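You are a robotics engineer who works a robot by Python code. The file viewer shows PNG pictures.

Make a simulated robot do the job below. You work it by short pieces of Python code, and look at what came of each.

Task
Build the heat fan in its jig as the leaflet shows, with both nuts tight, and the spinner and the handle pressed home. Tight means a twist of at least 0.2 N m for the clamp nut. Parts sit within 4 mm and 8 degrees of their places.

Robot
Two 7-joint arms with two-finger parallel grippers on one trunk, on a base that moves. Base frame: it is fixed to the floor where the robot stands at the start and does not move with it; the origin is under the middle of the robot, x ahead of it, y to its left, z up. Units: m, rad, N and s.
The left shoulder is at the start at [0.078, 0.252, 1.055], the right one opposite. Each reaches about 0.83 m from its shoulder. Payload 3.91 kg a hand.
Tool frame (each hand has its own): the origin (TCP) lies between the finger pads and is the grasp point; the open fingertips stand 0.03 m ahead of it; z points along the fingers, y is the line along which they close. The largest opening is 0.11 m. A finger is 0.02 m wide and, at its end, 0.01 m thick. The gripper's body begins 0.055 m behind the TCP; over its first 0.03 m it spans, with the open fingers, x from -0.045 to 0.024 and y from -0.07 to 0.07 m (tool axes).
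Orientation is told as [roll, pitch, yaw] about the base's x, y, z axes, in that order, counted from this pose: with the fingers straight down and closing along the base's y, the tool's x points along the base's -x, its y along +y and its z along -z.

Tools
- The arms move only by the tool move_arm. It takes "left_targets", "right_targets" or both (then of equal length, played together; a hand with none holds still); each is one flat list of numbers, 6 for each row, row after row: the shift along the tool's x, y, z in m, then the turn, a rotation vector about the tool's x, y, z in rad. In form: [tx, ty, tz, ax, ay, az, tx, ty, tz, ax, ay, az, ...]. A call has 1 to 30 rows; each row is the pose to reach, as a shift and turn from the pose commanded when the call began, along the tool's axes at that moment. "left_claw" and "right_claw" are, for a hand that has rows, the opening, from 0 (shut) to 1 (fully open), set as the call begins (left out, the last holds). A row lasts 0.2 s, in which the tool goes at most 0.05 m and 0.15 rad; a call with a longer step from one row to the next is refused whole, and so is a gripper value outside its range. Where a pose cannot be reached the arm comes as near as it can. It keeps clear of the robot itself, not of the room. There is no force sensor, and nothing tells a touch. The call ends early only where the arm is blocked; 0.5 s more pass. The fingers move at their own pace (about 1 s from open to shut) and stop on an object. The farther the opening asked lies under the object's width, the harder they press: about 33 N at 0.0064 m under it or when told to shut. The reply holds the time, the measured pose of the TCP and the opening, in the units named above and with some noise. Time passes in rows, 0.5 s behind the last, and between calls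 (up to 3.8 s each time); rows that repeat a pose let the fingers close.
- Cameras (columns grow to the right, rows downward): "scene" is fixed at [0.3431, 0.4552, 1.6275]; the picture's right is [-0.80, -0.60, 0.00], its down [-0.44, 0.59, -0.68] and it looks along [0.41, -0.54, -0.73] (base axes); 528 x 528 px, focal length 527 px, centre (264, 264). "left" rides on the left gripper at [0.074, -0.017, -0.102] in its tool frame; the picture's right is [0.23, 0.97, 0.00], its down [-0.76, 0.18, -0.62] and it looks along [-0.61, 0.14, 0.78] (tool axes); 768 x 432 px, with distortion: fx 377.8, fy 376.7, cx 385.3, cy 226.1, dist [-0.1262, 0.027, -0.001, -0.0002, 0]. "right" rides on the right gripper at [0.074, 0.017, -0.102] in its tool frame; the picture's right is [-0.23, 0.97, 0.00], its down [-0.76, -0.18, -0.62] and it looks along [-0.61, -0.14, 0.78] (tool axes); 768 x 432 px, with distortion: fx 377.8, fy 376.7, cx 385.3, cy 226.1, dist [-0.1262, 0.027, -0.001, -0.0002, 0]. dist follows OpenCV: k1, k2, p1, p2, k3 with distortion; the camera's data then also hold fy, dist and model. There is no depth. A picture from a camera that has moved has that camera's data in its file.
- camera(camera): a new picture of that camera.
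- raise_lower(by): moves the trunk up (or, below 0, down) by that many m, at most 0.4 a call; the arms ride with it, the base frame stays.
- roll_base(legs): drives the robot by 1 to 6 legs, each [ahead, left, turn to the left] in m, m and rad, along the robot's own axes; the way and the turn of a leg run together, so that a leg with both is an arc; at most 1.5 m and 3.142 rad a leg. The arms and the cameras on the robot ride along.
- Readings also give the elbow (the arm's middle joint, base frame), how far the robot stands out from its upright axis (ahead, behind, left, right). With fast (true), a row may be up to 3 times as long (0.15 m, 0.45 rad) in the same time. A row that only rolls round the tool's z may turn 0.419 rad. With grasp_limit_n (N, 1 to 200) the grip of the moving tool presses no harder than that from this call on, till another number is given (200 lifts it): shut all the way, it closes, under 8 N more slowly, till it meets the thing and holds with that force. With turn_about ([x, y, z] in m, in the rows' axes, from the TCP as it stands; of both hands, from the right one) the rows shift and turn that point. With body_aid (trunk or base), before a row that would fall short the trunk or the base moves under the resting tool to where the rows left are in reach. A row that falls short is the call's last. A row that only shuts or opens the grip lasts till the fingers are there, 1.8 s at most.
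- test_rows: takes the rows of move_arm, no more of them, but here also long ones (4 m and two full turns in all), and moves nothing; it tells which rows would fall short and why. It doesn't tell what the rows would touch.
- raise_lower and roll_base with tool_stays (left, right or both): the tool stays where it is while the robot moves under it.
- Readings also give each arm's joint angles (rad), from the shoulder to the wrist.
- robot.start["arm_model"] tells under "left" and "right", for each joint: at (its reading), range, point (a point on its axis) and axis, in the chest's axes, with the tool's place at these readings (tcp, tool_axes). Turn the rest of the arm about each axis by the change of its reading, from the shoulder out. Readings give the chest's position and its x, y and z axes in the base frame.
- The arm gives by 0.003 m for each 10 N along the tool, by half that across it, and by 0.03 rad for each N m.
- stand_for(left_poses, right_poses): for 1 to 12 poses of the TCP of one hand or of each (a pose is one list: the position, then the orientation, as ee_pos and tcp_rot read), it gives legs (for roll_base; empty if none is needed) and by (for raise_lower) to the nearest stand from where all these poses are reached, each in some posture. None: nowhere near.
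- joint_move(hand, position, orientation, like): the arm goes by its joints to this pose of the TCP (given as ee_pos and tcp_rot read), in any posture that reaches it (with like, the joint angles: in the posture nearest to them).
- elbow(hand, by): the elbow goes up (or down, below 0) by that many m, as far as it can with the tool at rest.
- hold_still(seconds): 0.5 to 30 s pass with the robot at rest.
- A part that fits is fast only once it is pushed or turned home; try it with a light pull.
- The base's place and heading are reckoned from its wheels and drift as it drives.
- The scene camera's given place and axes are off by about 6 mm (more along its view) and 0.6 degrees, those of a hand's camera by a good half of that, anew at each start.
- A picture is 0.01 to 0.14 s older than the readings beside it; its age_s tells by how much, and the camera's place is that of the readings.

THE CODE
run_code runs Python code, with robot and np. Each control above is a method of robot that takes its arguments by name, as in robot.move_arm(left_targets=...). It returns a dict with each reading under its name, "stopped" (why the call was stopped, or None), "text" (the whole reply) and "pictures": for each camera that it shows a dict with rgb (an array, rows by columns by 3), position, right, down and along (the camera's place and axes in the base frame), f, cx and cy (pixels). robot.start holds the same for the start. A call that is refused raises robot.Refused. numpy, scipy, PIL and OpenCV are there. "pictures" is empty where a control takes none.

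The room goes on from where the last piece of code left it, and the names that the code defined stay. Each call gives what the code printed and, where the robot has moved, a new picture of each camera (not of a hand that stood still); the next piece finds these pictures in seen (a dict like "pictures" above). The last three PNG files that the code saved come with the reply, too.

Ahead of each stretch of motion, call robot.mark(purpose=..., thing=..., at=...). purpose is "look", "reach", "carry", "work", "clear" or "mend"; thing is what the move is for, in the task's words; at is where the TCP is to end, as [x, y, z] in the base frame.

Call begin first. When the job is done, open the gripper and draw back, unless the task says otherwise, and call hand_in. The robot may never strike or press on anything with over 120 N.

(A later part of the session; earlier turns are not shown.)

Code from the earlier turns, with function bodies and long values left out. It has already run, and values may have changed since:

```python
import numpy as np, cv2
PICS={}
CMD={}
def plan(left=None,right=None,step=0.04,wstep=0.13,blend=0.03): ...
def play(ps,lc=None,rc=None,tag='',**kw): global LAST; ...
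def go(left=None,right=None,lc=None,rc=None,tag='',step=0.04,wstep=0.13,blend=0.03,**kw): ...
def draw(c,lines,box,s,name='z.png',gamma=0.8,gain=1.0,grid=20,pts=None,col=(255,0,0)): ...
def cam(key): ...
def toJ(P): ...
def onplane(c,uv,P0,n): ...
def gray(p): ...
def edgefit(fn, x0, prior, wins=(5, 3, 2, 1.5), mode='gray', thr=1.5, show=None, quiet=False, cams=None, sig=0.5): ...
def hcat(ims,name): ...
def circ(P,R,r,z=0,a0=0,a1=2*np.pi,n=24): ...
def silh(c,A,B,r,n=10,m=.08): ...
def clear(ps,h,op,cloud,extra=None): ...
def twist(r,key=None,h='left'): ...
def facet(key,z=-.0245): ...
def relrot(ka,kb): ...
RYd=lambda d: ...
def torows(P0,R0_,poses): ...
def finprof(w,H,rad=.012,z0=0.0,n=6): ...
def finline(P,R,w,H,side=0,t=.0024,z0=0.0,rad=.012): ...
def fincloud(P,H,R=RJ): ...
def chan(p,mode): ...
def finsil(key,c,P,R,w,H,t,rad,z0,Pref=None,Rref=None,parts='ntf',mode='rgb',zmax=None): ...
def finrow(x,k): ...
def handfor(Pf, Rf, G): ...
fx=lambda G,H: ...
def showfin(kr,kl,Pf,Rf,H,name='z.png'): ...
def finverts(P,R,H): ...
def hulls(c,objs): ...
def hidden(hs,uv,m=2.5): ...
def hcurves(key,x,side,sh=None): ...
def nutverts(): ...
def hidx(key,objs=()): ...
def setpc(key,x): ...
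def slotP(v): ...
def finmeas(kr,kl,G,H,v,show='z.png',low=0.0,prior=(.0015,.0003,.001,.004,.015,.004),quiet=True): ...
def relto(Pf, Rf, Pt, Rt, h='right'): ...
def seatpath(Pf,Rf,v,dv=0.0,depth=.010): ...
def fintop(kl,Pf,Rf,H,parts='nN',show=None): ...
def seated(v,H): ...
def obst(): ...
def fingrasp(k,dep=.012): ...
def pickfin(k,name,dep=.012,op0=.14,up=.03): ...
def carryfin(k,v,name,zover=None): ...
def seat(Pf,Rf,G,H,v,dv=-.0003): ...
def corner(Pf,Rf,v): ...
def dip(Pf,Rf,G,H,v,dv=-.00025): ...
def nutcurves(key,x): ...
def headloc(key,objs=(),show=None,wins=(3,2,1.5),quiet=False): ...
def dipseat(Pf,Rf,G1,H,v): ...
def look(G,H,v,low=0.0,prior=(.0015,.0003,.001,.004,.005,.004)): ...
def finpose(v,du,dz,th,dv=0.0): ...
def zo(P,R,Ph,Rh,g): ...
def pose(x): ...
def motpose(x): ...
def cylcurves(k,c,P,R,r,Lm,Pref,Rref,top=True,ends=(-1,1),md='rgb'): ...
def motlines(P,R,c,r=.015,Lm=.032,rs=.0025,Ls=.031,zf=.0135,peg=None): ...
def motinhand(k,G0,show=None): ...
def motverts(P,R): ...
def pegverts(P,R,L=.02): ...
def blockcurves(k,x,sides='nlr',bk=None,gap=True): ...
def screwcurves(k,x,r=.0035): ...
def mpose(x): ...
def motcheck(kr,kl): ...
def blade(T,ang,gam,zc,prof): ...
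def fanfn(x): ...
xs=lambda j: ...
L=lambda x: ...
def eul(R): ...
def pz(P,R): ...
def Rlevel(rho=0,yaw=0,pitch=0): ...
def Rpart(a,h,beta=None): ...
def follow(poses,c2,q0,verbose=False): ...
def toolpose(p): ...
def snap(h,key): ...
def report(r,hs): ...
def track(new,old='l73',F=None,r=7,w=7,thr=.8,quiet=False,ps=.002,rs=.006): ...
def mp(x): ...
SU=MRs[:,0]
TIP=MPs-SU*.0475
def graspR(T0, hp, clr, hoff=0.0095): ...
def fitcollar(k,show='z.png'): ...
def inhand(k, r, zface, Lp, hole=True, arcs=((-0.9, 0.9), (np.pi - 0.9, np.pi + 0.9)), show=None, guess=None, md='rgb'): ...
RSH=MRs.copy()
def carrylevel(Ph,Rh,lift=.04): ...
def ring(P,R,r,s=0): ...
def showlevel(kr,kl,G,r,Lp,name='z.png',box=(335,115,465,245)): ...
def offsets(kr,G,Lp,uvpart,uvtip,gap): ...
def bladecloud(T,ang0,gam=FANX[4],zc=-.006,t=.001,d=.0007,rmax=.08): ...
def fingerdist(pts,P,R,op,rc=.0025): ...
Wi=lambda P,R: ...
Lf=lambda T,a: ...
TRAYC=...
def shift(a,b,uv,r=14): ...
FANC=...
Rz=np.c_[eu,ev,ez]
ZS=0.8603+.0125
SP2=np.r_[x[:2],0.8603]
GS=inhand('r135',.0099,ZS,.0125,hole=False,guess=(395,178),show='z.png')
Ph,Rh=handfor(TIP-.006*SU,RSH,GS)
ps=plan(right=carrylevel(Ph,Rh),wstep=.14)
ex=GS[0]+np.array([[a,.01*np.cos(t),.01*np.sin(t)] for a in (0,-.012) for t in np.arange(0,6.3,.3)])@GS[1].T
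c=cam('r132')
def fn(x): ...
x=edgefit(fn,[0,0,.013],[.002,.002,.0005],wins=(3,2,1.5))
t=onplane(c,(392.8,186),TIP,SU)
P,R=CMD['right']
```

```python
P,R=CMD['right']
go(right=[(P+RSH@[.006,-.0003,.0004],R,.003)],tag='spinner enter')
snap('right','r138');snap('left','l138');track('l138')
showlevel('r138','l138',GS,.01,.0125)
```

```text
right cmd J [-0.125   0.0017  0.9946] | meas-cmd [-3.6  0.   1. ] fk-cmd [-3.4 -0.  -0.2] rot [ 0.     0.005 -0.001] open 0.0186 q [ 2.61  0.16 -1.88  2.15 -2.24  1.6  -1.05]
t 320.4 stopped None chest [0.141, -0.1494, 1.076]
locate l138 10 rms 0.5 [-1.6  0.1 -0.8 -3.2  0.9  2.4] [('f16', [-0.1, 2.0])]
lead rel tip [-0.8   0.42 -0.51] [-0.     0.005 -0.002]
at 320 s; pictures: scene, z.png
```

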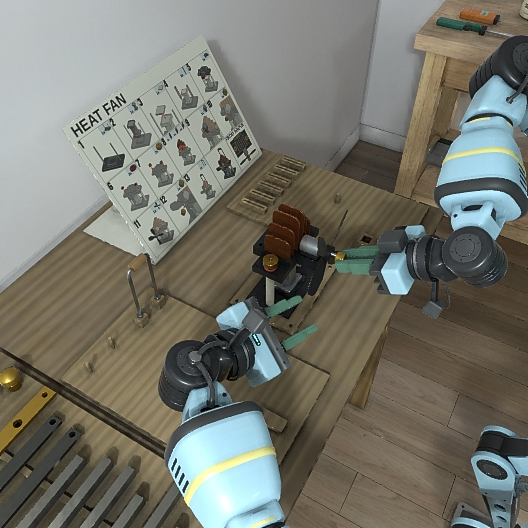

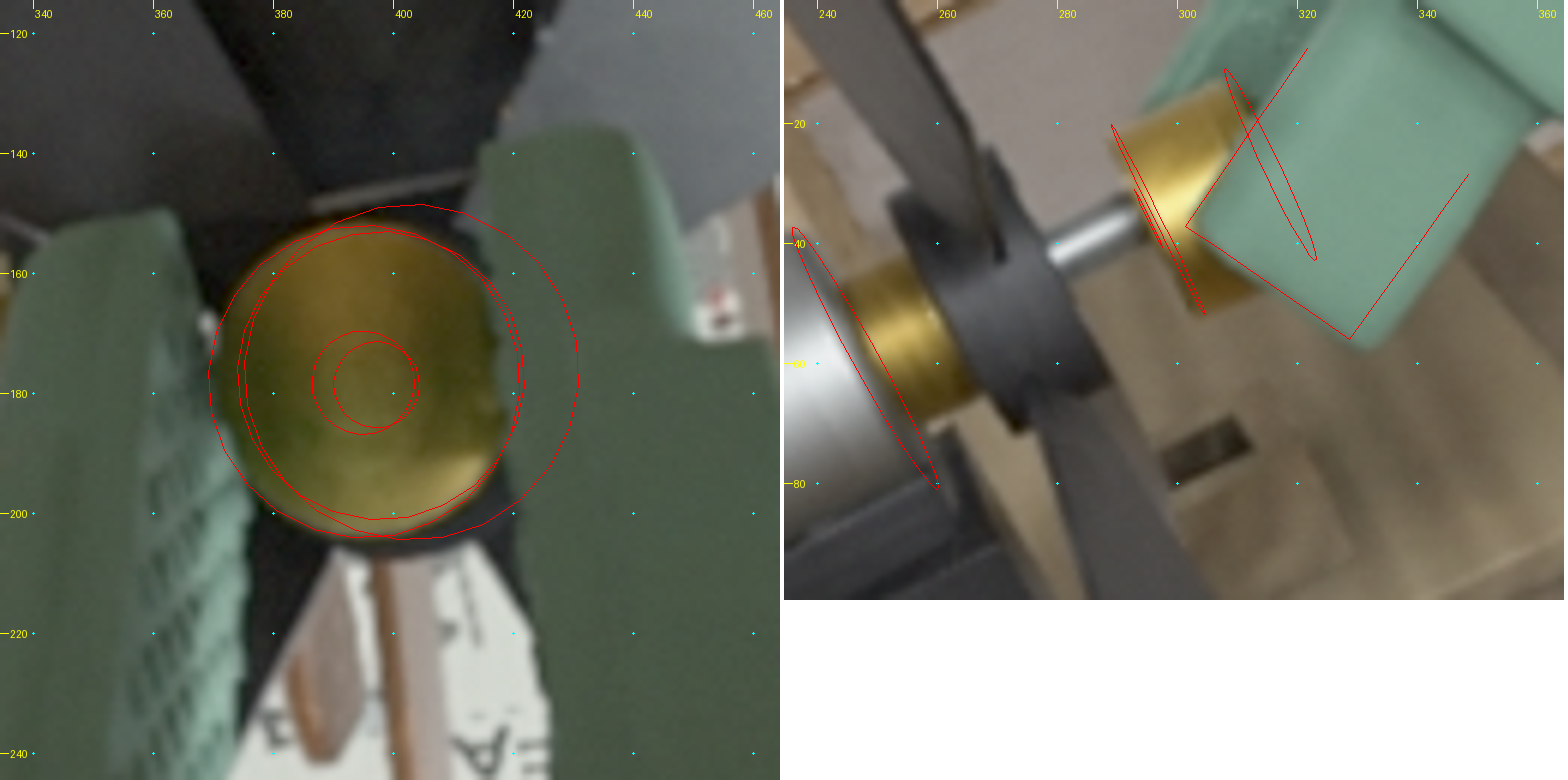

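```python
hcat([draw(cam(k),[],(265,5,325,65),12,None,gamma=.6) for k in ('l137','l138')],'z.png')
hcat([draw(cam(k),[],(355,135,435,215),9,None,gamma=.4) for k in ('r137','r138')],'y.png')
```

```text
at 320 s; pictures: z.png, y.png
```

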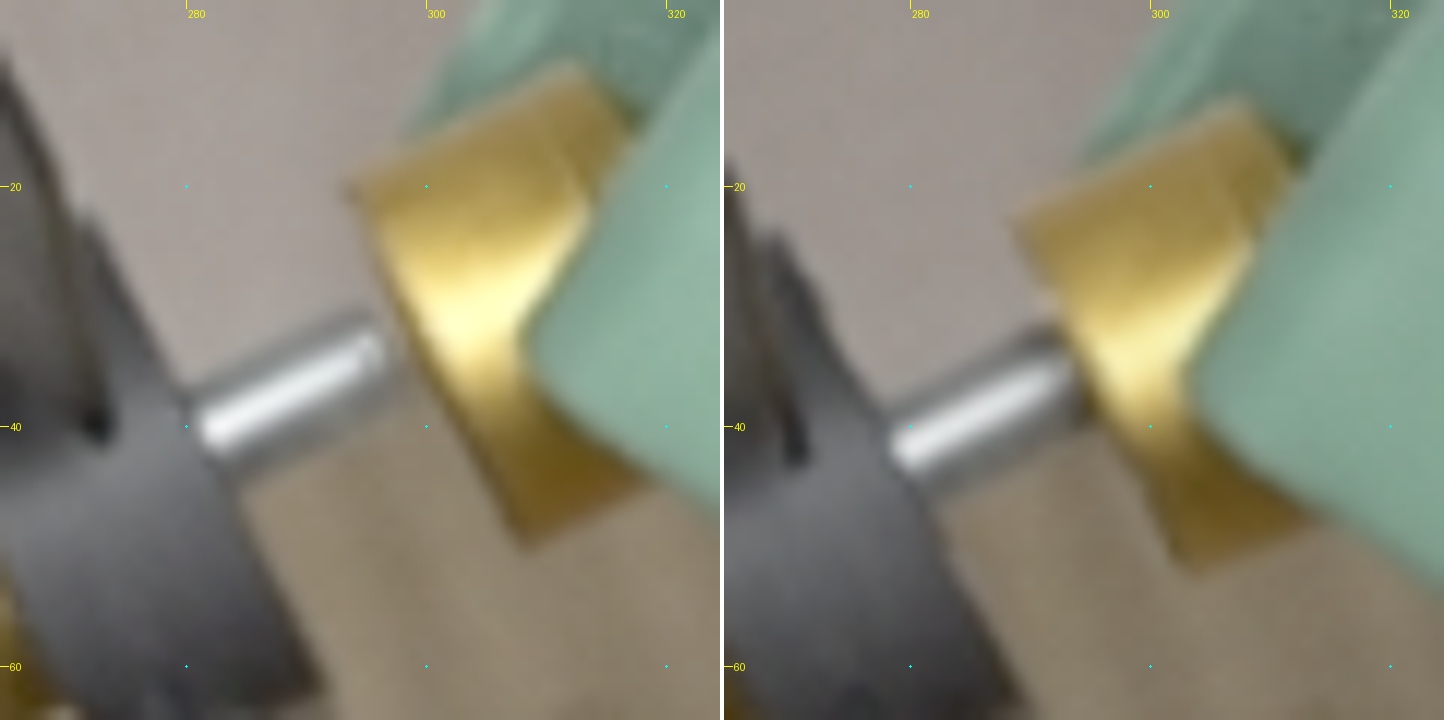

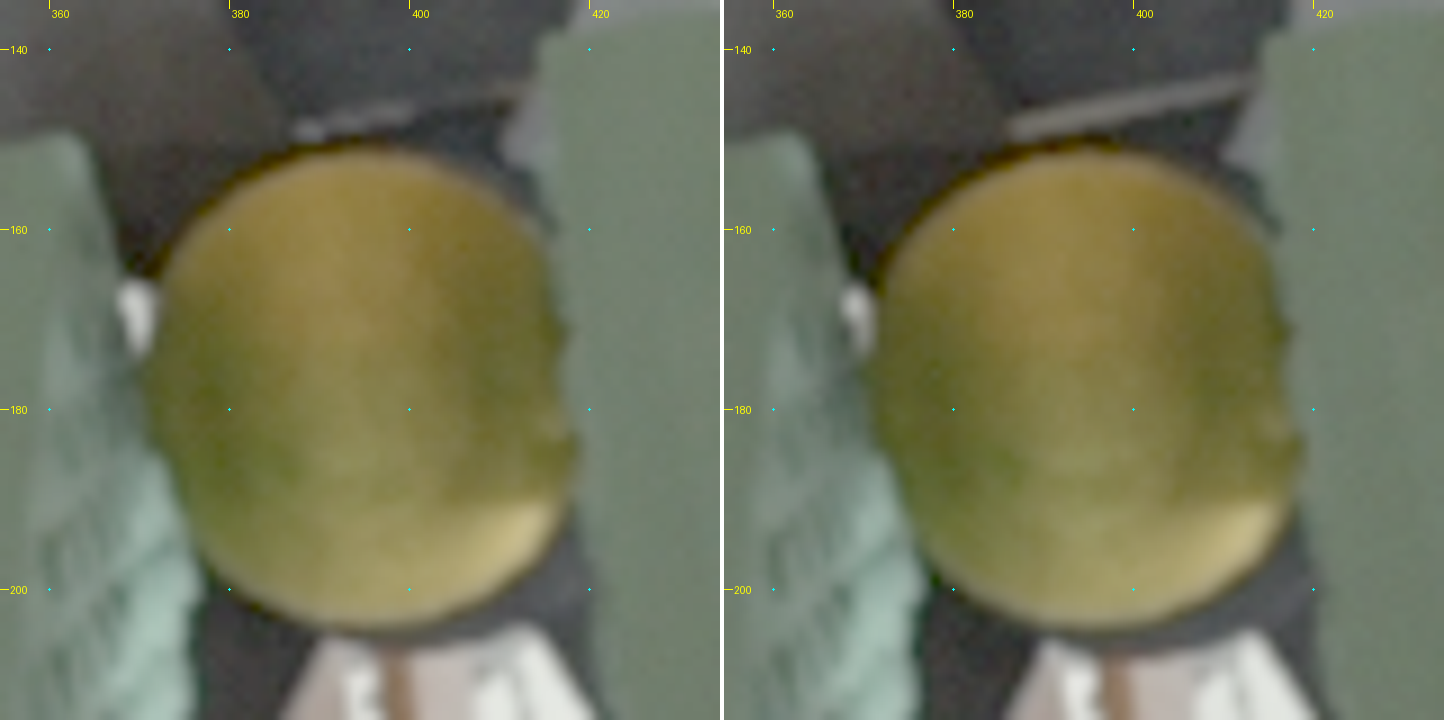

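```python
def sidefit(k,lead,show=None,s0=-.0005,s1=.0095):
    c=cam(k);v=c['position']-TIP;v-=SU*(v@SU);v/=np.linalg.norm(v);w=np.cross(SU,v)
    if w[2]<0:w=-w
    def fn(x):
        A=TIP+w*x[0];B=TIP+w*x[2]+SU*x[4]
        cv=[(k,s,0,'rgb') for s in silh(c,A+SU*max(.0015,lead+.0015),A+SU*.0095,x[1],8)]
        cv+=[(k,s,0,'rgb') for s in silh(c,B-SU*.001,B-SU*.0075,x[3],8)]
        # near rim of the lead face and of the hub's outer face
        Rr=np.c_[v,np.cross(SU,v),SU]
        cv+=[(k,circ(B,Rr,x[3],0,a,b,6),0,'rgb') for a,b in((-1.2,-.45),(.45,1.2))]
        cv+=[(k,circ(A+SU*x[5],Rr,.013,0,a,b,6),0,'rgb') for a,b in((-1.2,-.35),(.35,1.2))]
        return cv
    x=edgefit(fn,[0,.003,0,.01,lead,.011],[.002,.0003,.002,.0003,.003,.002],wins=(3,2,1.5),show=show)
    print(k,'w',(RSH.T@w).round(2),'shaft w,r',x[:2]*1e3,'spinner w,r',x[2:4]*1e3,'offset w %.2f'%((x[2]-x[0])*1e3),'lead %.2f hub %.2f gap %.2f'%(x[4]*1e3,x[5]*1e3,(x[5]-x[4])*1e3));return x
sidefit('l137',-.0025,'z.png');sidefit('l138',0,'y.png')
for k in('r137','r138'):
    c=cam(k);Pp,Rp=c['P']+c['R']@GS[0],c['R']@GS[1]
    Rr=np.c_[RSH[:,1],RSH[:,2],SU]
    def fn(x):
        T=TIP+SU*.011+RSH[:,1]*x[0]+RSH[:,2]*x[1];S=Pp-Rp[:,0]*.0125+RSH[:,1]*x[2]+RSH[:,2]*x[3]
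        return [(k,circ(T,Rr,.0128,0,1.15,1.85,10),0,'gray'),(k,circ(S,Rr,x[4],0,.5,2.4,14),0,'rgb'),(k,circ(S,Rr,x[4],0,-2.6,-.9,14),0,'rgb')]
    x=edgefit(fn,[0,0,0,0,.0099],[.002,.002,.001,.001,.0002],wins=(2.5,1.5),show='x.png');print(k,x*1e3,'spinner model',RSH.T@(Pp-TIP)*1e3)
```

```text
edgefit n 53 of 56 med|e| 0.1 out 4
l137 w [ 0.   -0.35  0.94] shaft w,r [-0.0493  2.8049] spinner w,r [-1.0807 10.3188] offset w -1.03 lead -0.99 hub 10.09 gap 11.08
edgefit n 51 of 56 med|e| 0.14 out 0
l138 w [ 0.   -0.35  0.94] shaft w,r [-0.2709  1.9573] spinner w,r [-0.4373 10.3417] offset w -0.17 lead 0.69 hub 10.31 gap 9.62
edgefit n 38 of 38 med|e| 0.16 out 0
r137 [ 0.2745  0.6589  0.0093 -0.1314  9.961 ] spinner model [-2.7109  0.5549 -0.5425]
edgefit n 38 of 38 med|e| 0.15 out 0
r138 [ 0.0652  0.8289 -0.0571 -0.1409  9.9519] spinner model [-0.8005  0.4177 -0.5147]
at 320 s; pictures: z.png, y.png, x.png
```

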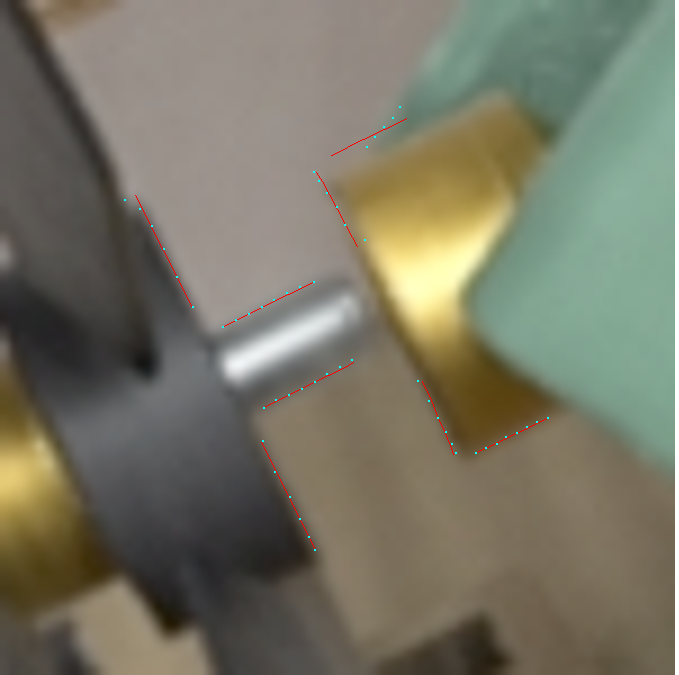

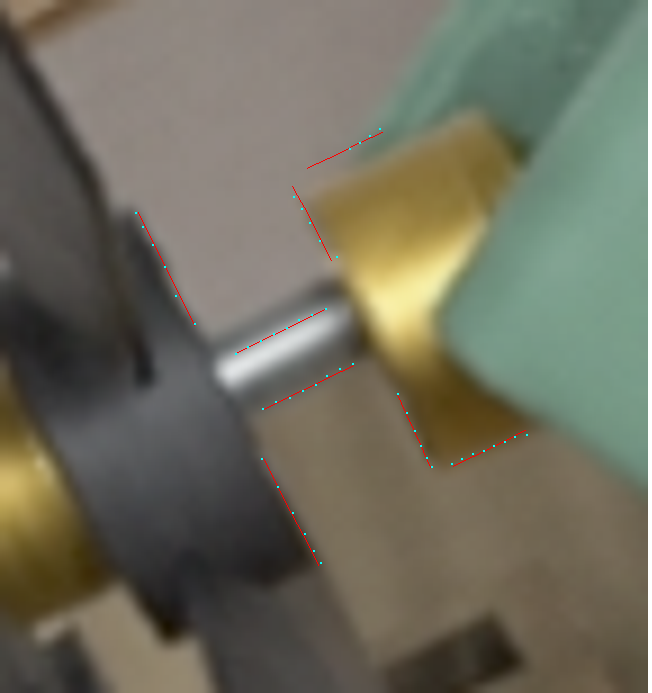

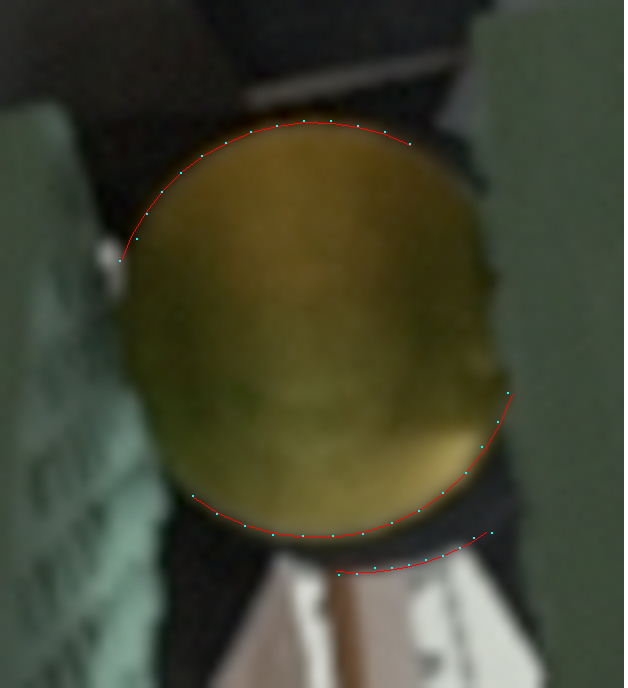

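```python
P,R=CMD['right']
robot.mark(purpose='mend',thing='spinner',at=list(map(float,P+RSH@[-.0042,-.0002,.0013])))
go(right=[(P+RSH@[-.0042,-.0002,.0013],R,.005)],tag='spinner ease')
snap('right','r139');snap('left','l139');track('l139')
showlevel('r139','l139',GS,.01,.0125)
def hubfit(k,show=None):
    c=cam(k);Pp,Rp=c['P']+c['R']@GS[0],c['R']@GS[1]
    Rr=np.c_[RSH[:,1],RSH[:,2],SU]
    def fn(x):
        T=TIP+SU*.011+RSH[:,1]*x[0]+RSH[:,2]*x[1];S=Pp-Rp[:,0]*.0125+RSH[:,1]*x[2]+RSH[:,2]*x[3]
        return [(k,circ(T,Rr,.0128,0,1.15,1.85,10),0,'gray'),(k,circ(S,Rr,x[4],0,.5,2.4,14),0,'rgb'),(k,circ(S,Rr,x[4],0,-2.6,-.9,14),0,'rgb')]
    x=edgefit(fn,[0,.0005,0,0,.0099],[.002,.002,.001,.001,.0002],wins=(2,1.5),show=show);m=RSH.T@(Pp-TIP);print(k,'spinner rel hub',((m[1:]+x[2:4]-x[:2])*1e3).round(2))
hubfit('r139')
hcat([draw(cam('l139'),[],(265,5,325,65),12,None,gamma=.6),draw(cam('r139'),[],(355,135,435,215),9,None,gamma=.4)],'y.png')
```

```text
right cmd J [-0.1292  0.0016  0.9959] | meas-cmd [ 0.7 -0.8 -0.4] fk-cmd [ 1.7 -1.5 -1.1] rot [ 0.     0.007 -0.002] open 0.0186 q [ 2.61  0.16 -1.88  2.16 -2.24  1.6  -1.05]
t 321.1 stopped None chest [0.1432, -0.15, 1.0759]
locate l139 12 rms 0.24 [-1.1  0.3 -1.2 -3.2  0.1  1. ] []
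lead rel tip [-0.54 -0.64 -0.41] [-0.001  0.006 -0.002]
edgefit n 38 of 38 med|e| 0.16 out 0
r139 spinner rel hub [-0.1  -1.49]
at 321 s; pictures: scene, z.png, y.png
```

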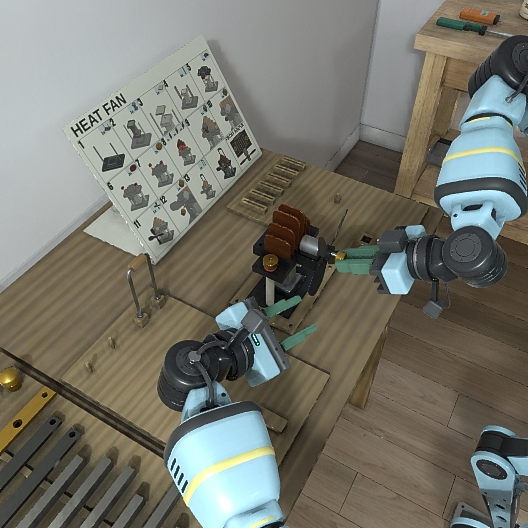

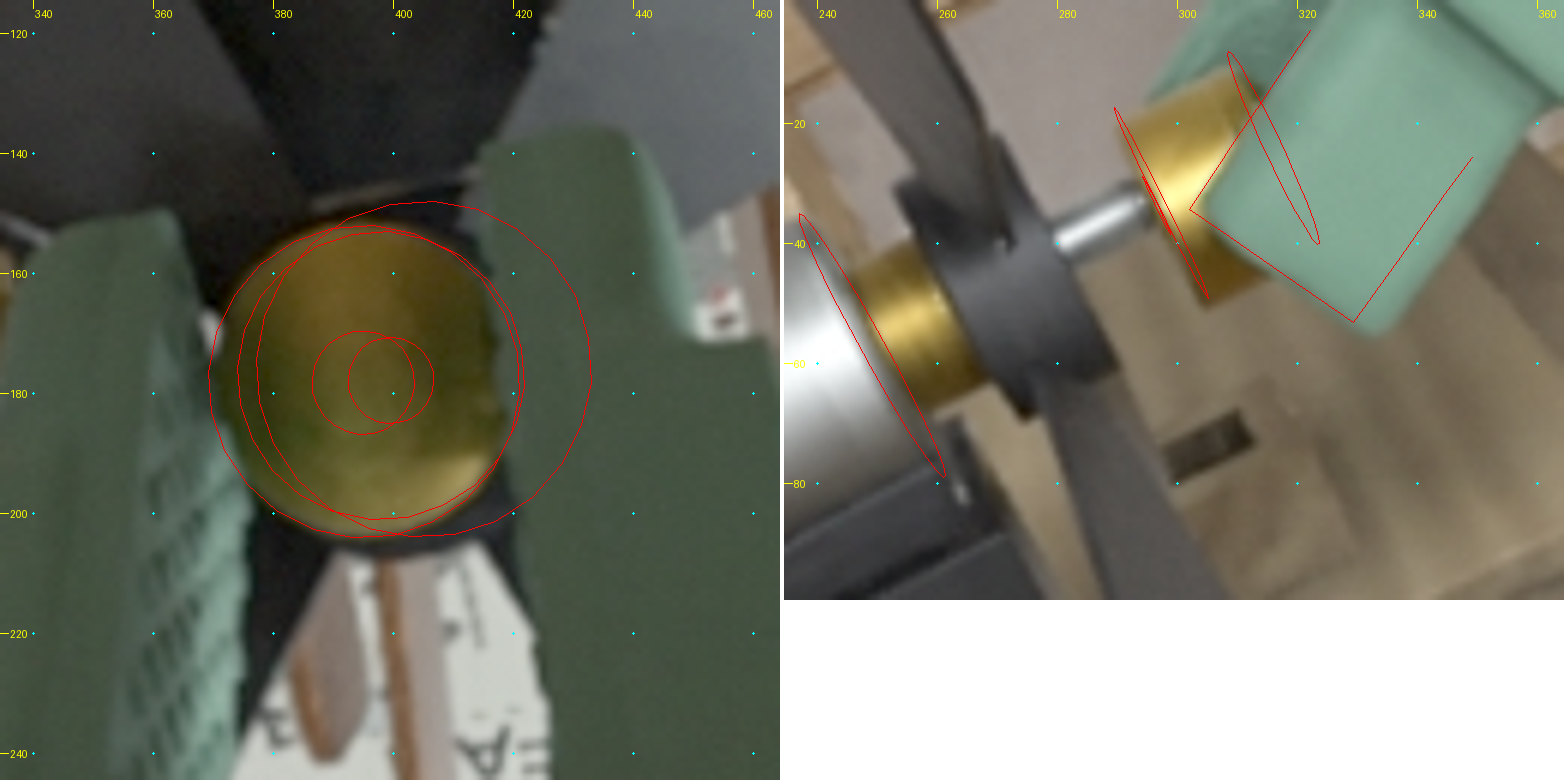

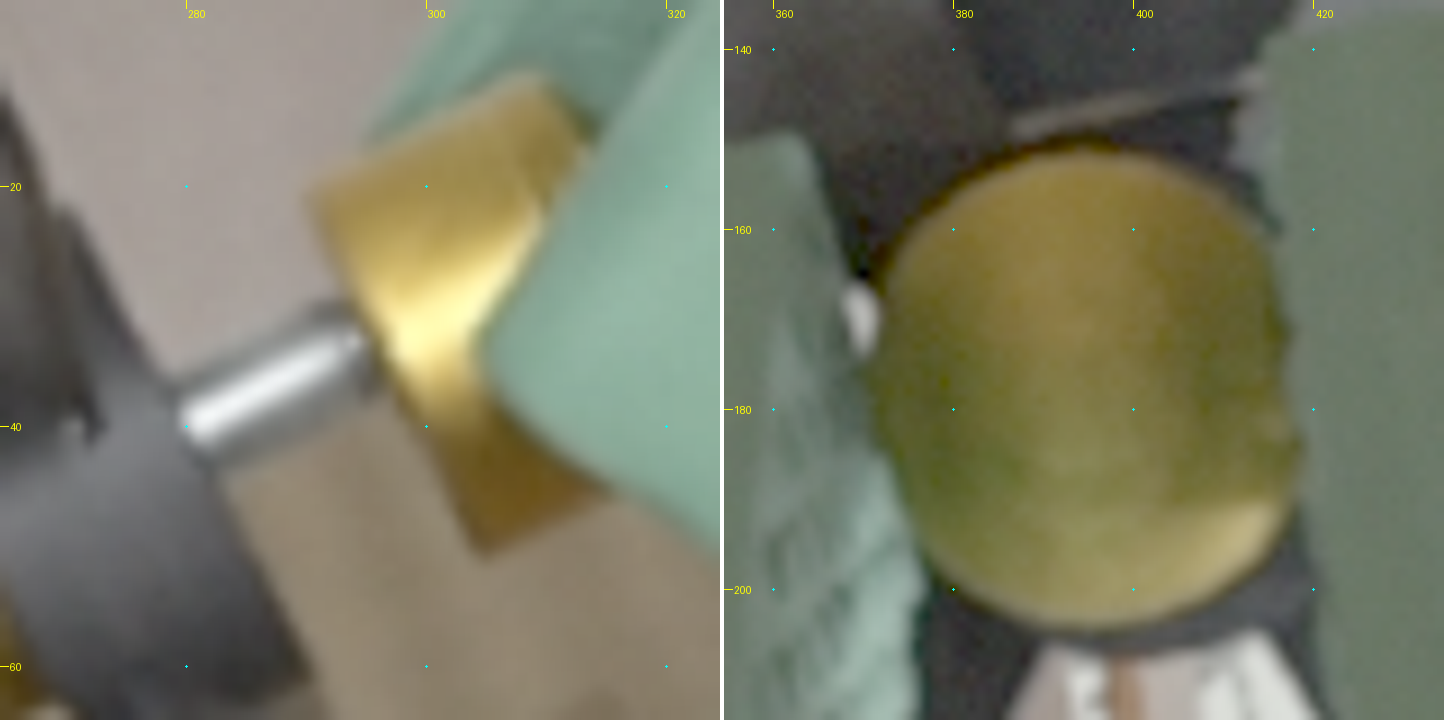

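```python
P,R=CMD['right']
go(right=[(P+RSH@[-.0025,.0002,.0006],R,.005)],tag='spinner ease2')
snap('right','r140');snap('left','l140');track('l140')
showlevel('r140','l140',GS,.01,.0125)
hubfit('r140')
hcat([draw(cam('l140'),[],(265,5,325,65),12,None,gamma=.6),draw(cam('r140'),[],(355,135,435,215),9,None,gamma=.4)],'y.png')
```

```text
right cmd J [-0.1317  0.0018  0.9965] | meas-cmd [ 0.7 -2.   0.1] fk-cmd [ 1.5 -1.5 -1.3] rot [ 0.     0.005 -0.002] open 0.0186 q [ 2.61  0.16 -1.87  2.17 -2.24  1.61 -1.04]
t 321.8 stopped None chest [0.1434, -0.15, 1.0759]
locate l140 12 rms 0.25 [-1.4  0.4 -0.8 -2.6  1.   1.7] []
lead rel tip [-2.75 -0.47  0.31] [ 0.     0.005 -0.002]
edgefit n 36 of 38 med|e| 0.14 out 0
r140 spinner rel hub [-0.14  0.07]
at 322 s; pictures: scene, z.png, y.png
```

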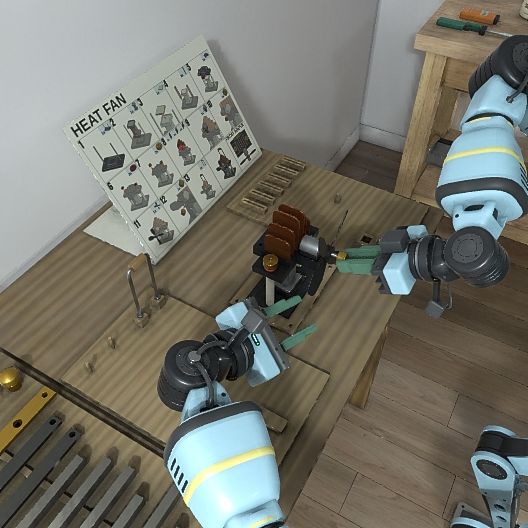

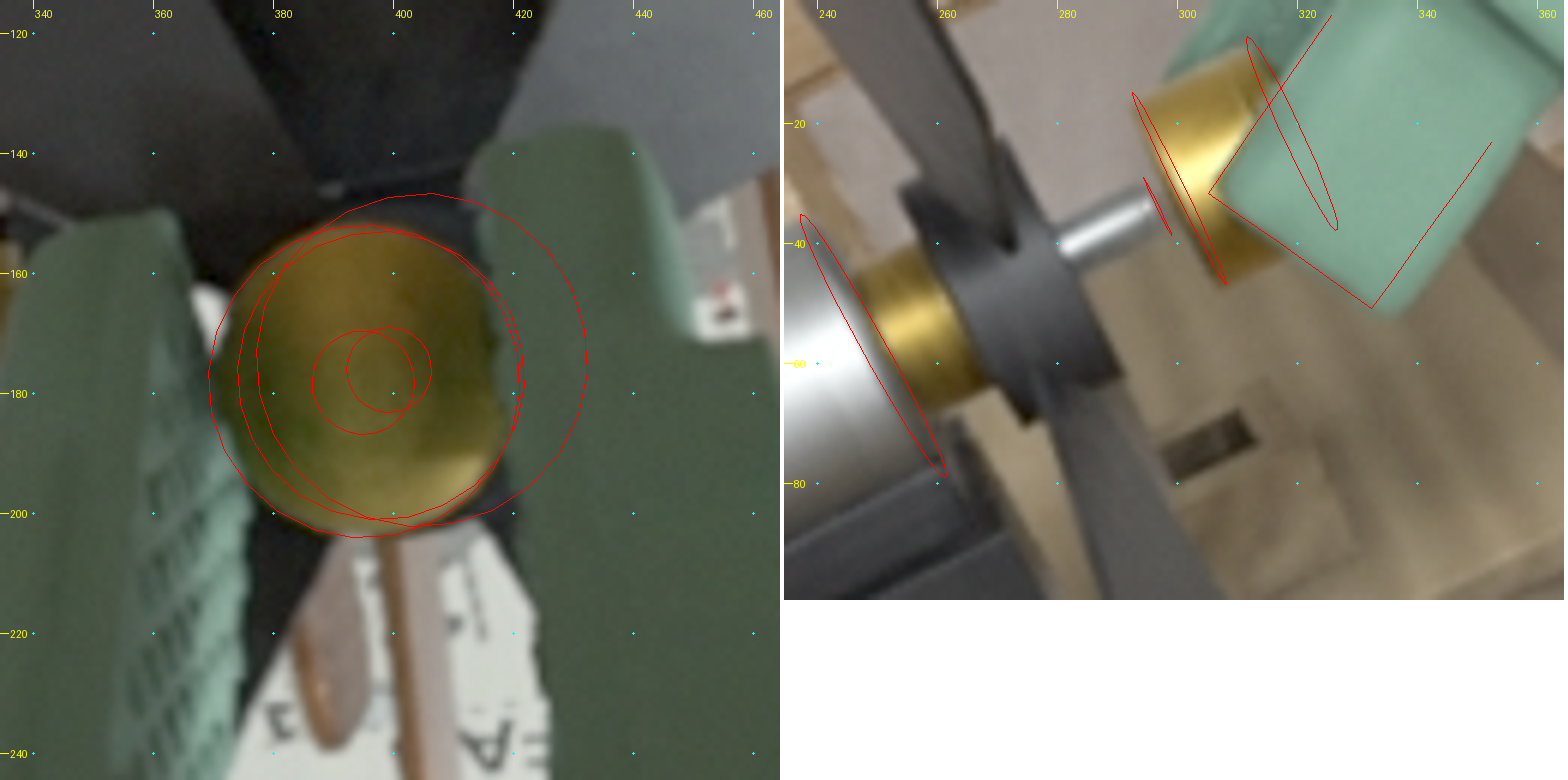

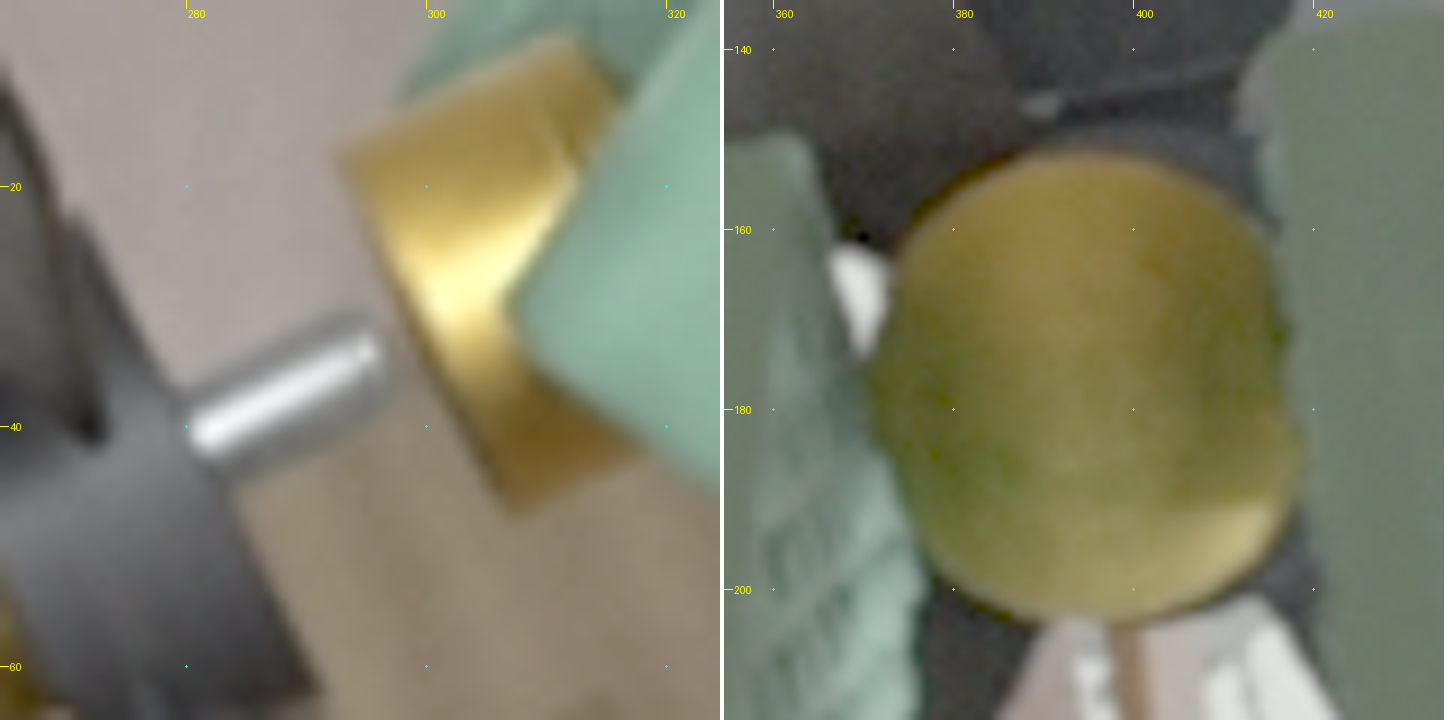

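```python
P,R=CMD['right']
robot.mark(purpose='carry',thing='spinner',at=list(map(float,P+.013*SU)))
go(right=[(P+RSH@[.0065,0,-.0002],R,.003)],tag='spinner enter2')
snap('right','r141');snap('left','l141');track('l141')
showlevel('r141','l141',GS,.01,.0125)
hubfit('r141')
hcat([draw(cam('l141'),[],(265,5,325,65),12,None,gamma=.6),draw(cam('r141'),[],(355,135,435,215),9,None,gamma=.4)],'y.png')
```

```text
right cmd J [-0.1252  0.0017  0.9963] | meas-cmd [ 0.3 -0.9  0.5] fk-cmd [ 2.  -0.8  0.4] rot [ 0.001  0.007 -0.002] open 0.0186 q [ 2.61  0.16 -1.88  2.14 -2.24  1.59 -1.06]
t 322.7 stopped None chest [0.1435, -0.15, 1.0759]
locate l141 11 rms 0.24 [-1.5  0.6 -1.  -3.  -0.8  1.1] []
lead rel tip [3.49 0.05 0.99] [ 0.     0.006 -0.003]
edgefit n 34 of 38 med|e| 0.14 out 2
r141 spinner rel hub [0.5  0.76]
at 323 s; pictures: scene, right, z.png, y.png
```

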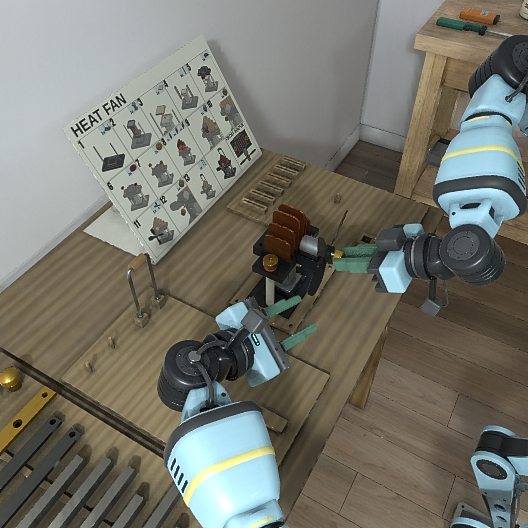

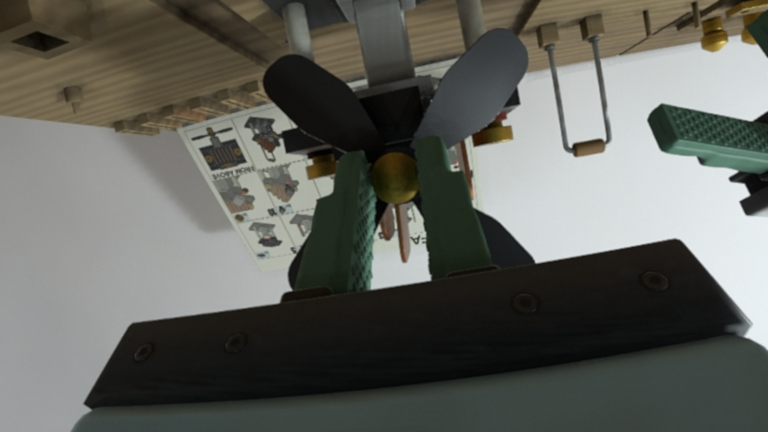

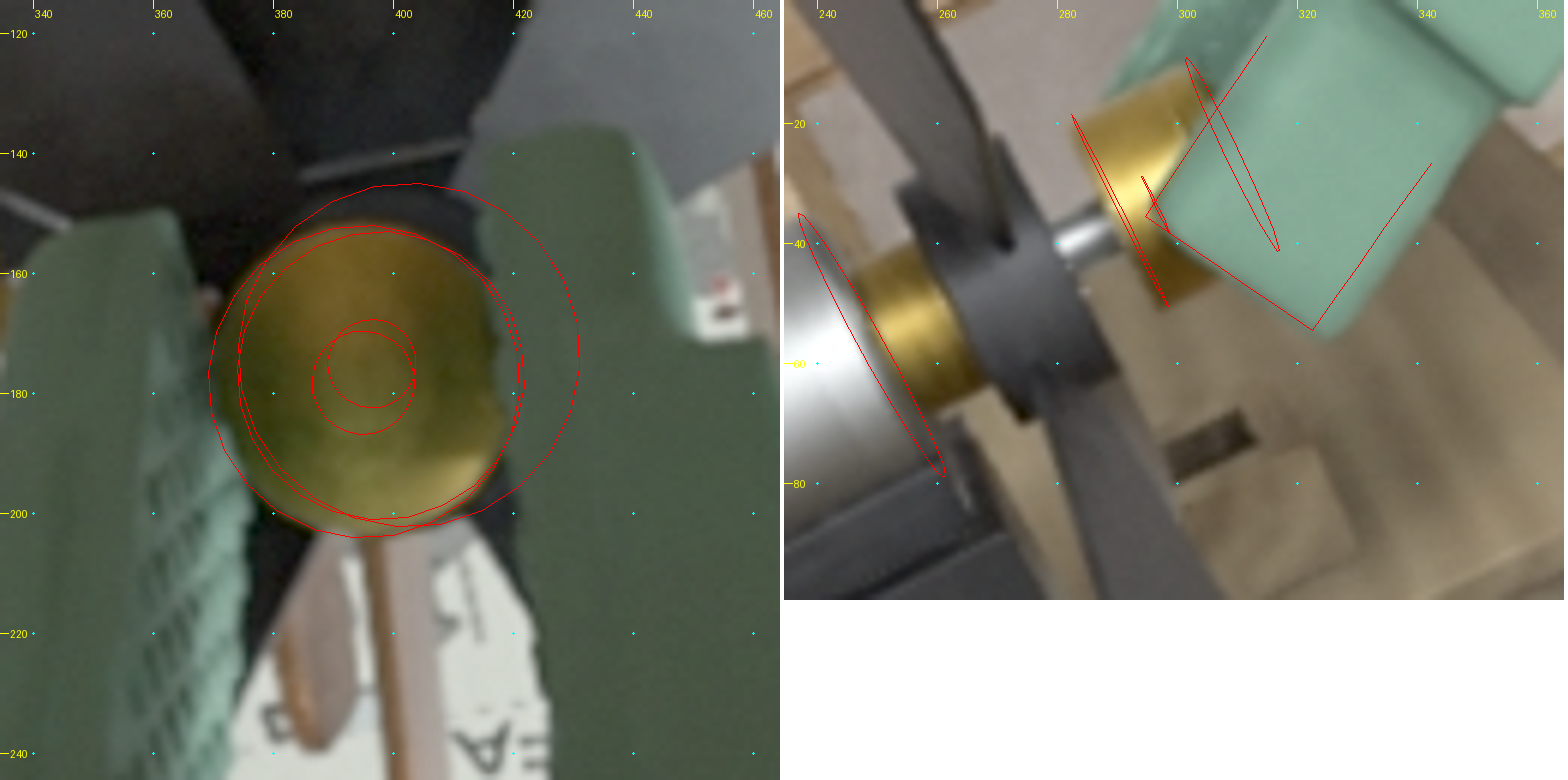

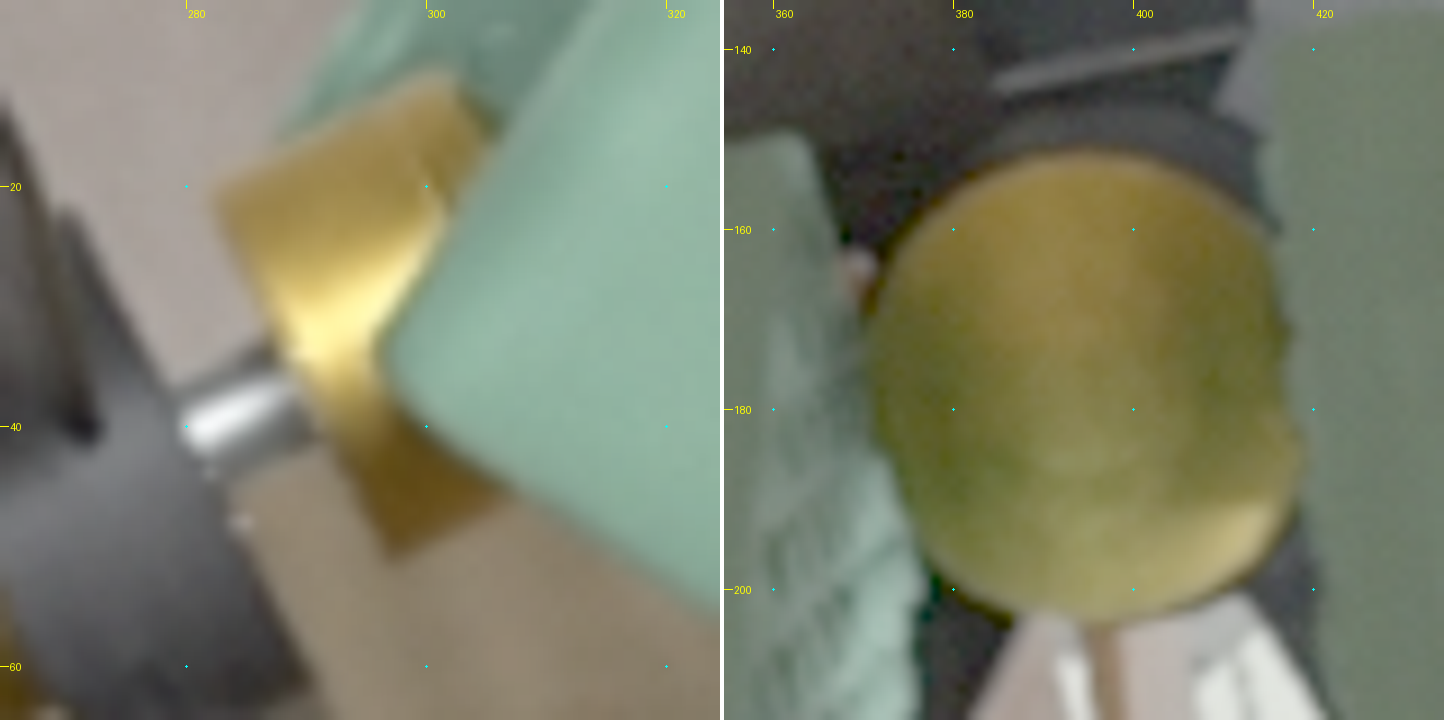

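```python
a=gray(PICS['l137']);b=gray(PICS['l138'])
def shift(a,b,uv,r=10):
    T=cv2.getRectSubPix(a.astype(np.float32),(2*r+1,2*r+1),tuple(map(float,uv)));S=cv2.getRectSubPix(b.astype(np.float32),(2*r+13,2*r+13),tuple(map(float,uv)))
    m=cv2.matchTemplate(S,T,cv2.TM_CCOEFF_NORMED);j,i=np.unravel_index(m.argmax(),m.shape)
    if 0<i<12 and 0<j<12:
        dx=.5*(m[j,i-1]-m[j,i+1])/(m[j,i-1]-2*m[j,i]+m[j,i+1]);dy=.5*(m[j-1,i]-m[j+1,i])/(m[j-1,i]-2*m[j,i]+m[j+1,i])
    else: dx=dy=0
    return np.array([i-6+dx,j-6+dy]).round(2),m.max().round(2)
for n,uv in dict(hub=(262,45),motor=(240,40),fin=(70,25),fin2=(100,140),nut=(160,160),headc=(245,205),headc2=(285,118),block=(115,200),tray=(305,74),leaf=(40,200),leaf2=(60,160),jig=(380,85),jig2=(345,55)).items(): print(n,shift(a,b,uv))
hcat([draw(cam('l137'),[],(0,0,400,260),2,None,gamma=.6),draw(cam('l138'),[],(0,0,400,260),2,None,gamma=.6)],'z.png')
hcat([draw(cam('r137'),[],(220,0,560,200),2,None,gamma=.6),draw(cam('r138'),[],(220,0,560,200),2,None,gamma=.6)],'y.png')
```

```text
hub (array([-2.47,  2.09]), np.float32(0.98))
motor (array([-2.15,  2.31]), np.float32(0.89))
fin (array([-1.32,  2.73]), np.float32(0.99))
fin2 (array([-1.26,  2.04]), np.float32(0.99))
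nut (array([-0.73,  2.41]), np.float32(0.94))
headc (array([-0.97,  2.01]), np.float32(0.98))
headc2 (array([-1.52,  2.08]), np.float32(0.98))
block (array([-0.79,  1.79]), np.float32(0.98))
tray (array([-0.9 ,  1.03]), np.float32(0.98))
leaf (array([-0.08,  1.13]), np.float32(0.99))
leaf2 (array([-0.04,  1.02]), np.float32(1.0))
jig (array([-0.64,  0.99]), np.float32(0.98))
jig2 (array([-1.88, -0.62]), np.float32(0.96))
at 323 s; pictures: z.png, y.png
```

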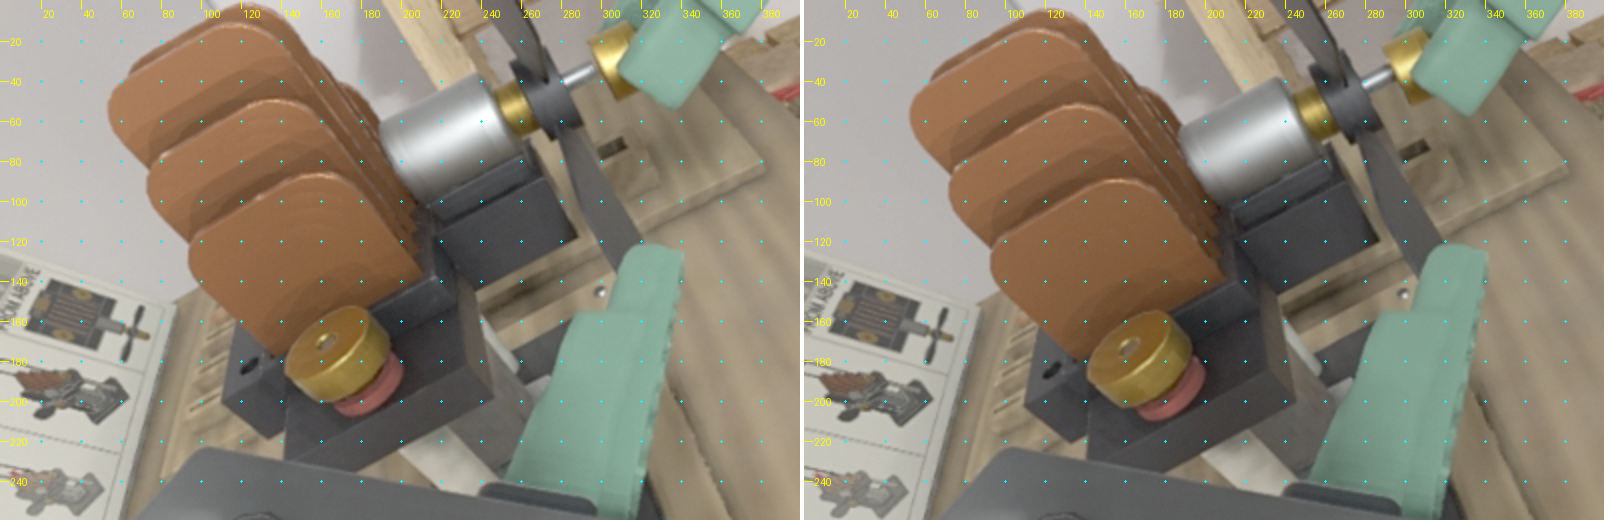

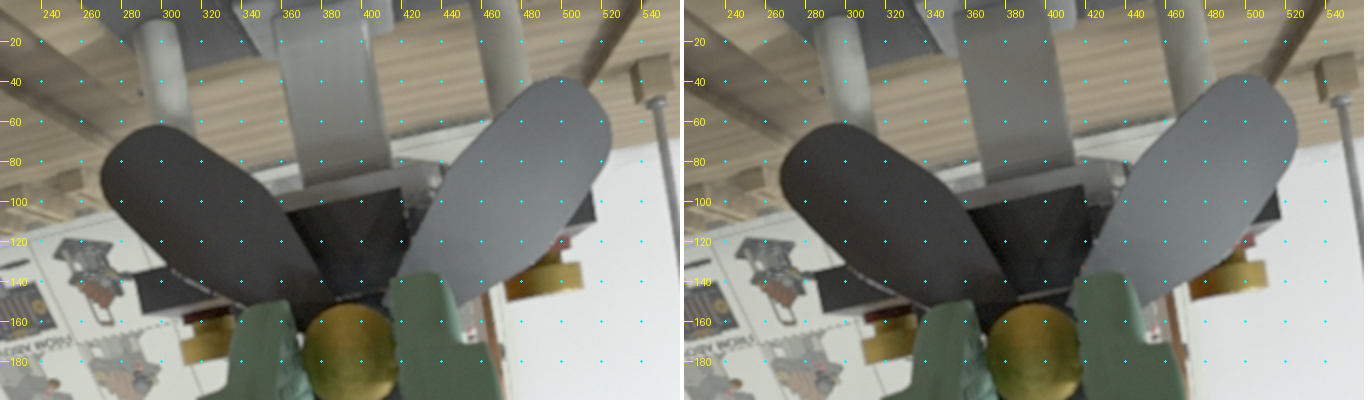

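```python
P,R=CMD['right']
robot.mark(purpose='work',thing='spinner',at=list(map(float,P+.007*SU)))
go(right=[(P+RSH@[.011,0,-.0007],R,.003)],tag='spinner press')
snap('right','r142');snap('left','l142');track('l142')
showlevel('r142','l142',GS,.01,.0125)
hcat([draw(cam(k),[],(225,5,325,85),7,None,gamma=.6) for k in('l141','l142')],'y.png')
def shifts(k1,k2):
    a=gray(PICS[k1]);b=gray(PICS[k2])
    print({n:shift(a,b,uv)[0].tolist() for n,uv in dict(motor=(240,40),fin=(70,25),nut=(160,160),headc=(245,205),headc2=(285,118),screw=(300,146),tray=(305,74),leaf=(40,200)).items()})
shifts('l141','l142')
```

```text
right cmd J [-0.1142  0.0016  0.9956] | meas-cmd [-4.1 -0.9  1. ] fk-cmd [-5.5  0.   1.7] rot [0.004 0.001 0.001] open 0.0186 q [ 2.6   0.16 -1.88  2.13 -2.26  1.58 -1.07]
t 323.9 stopped None chest [0.1408, -0.1505, 1.0769]
locate l142 10 rms 0.58 [-1.1  0.  -1.9 -4.3  1.1  2. ] [('f16', [-0.5, 2.2])]
lead rel tip [8.85 1.18 1.62] [ 0.002  0.001 -0.   ]
{'motor': [-1.76, 2.54], 'fin': [-1.53, 3.29], 'nut': [-0.86, 2.3], 'headc': [-1.01, 1.88], 'headc2': [-1.53, 1.9], 'screw': [-0.7, 1.21], 'tray': [-0.97, 1.09], 'leaf': [-0.11, 1.09]}
at 324 s; pictures: scene, right, z.png, y.png
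```

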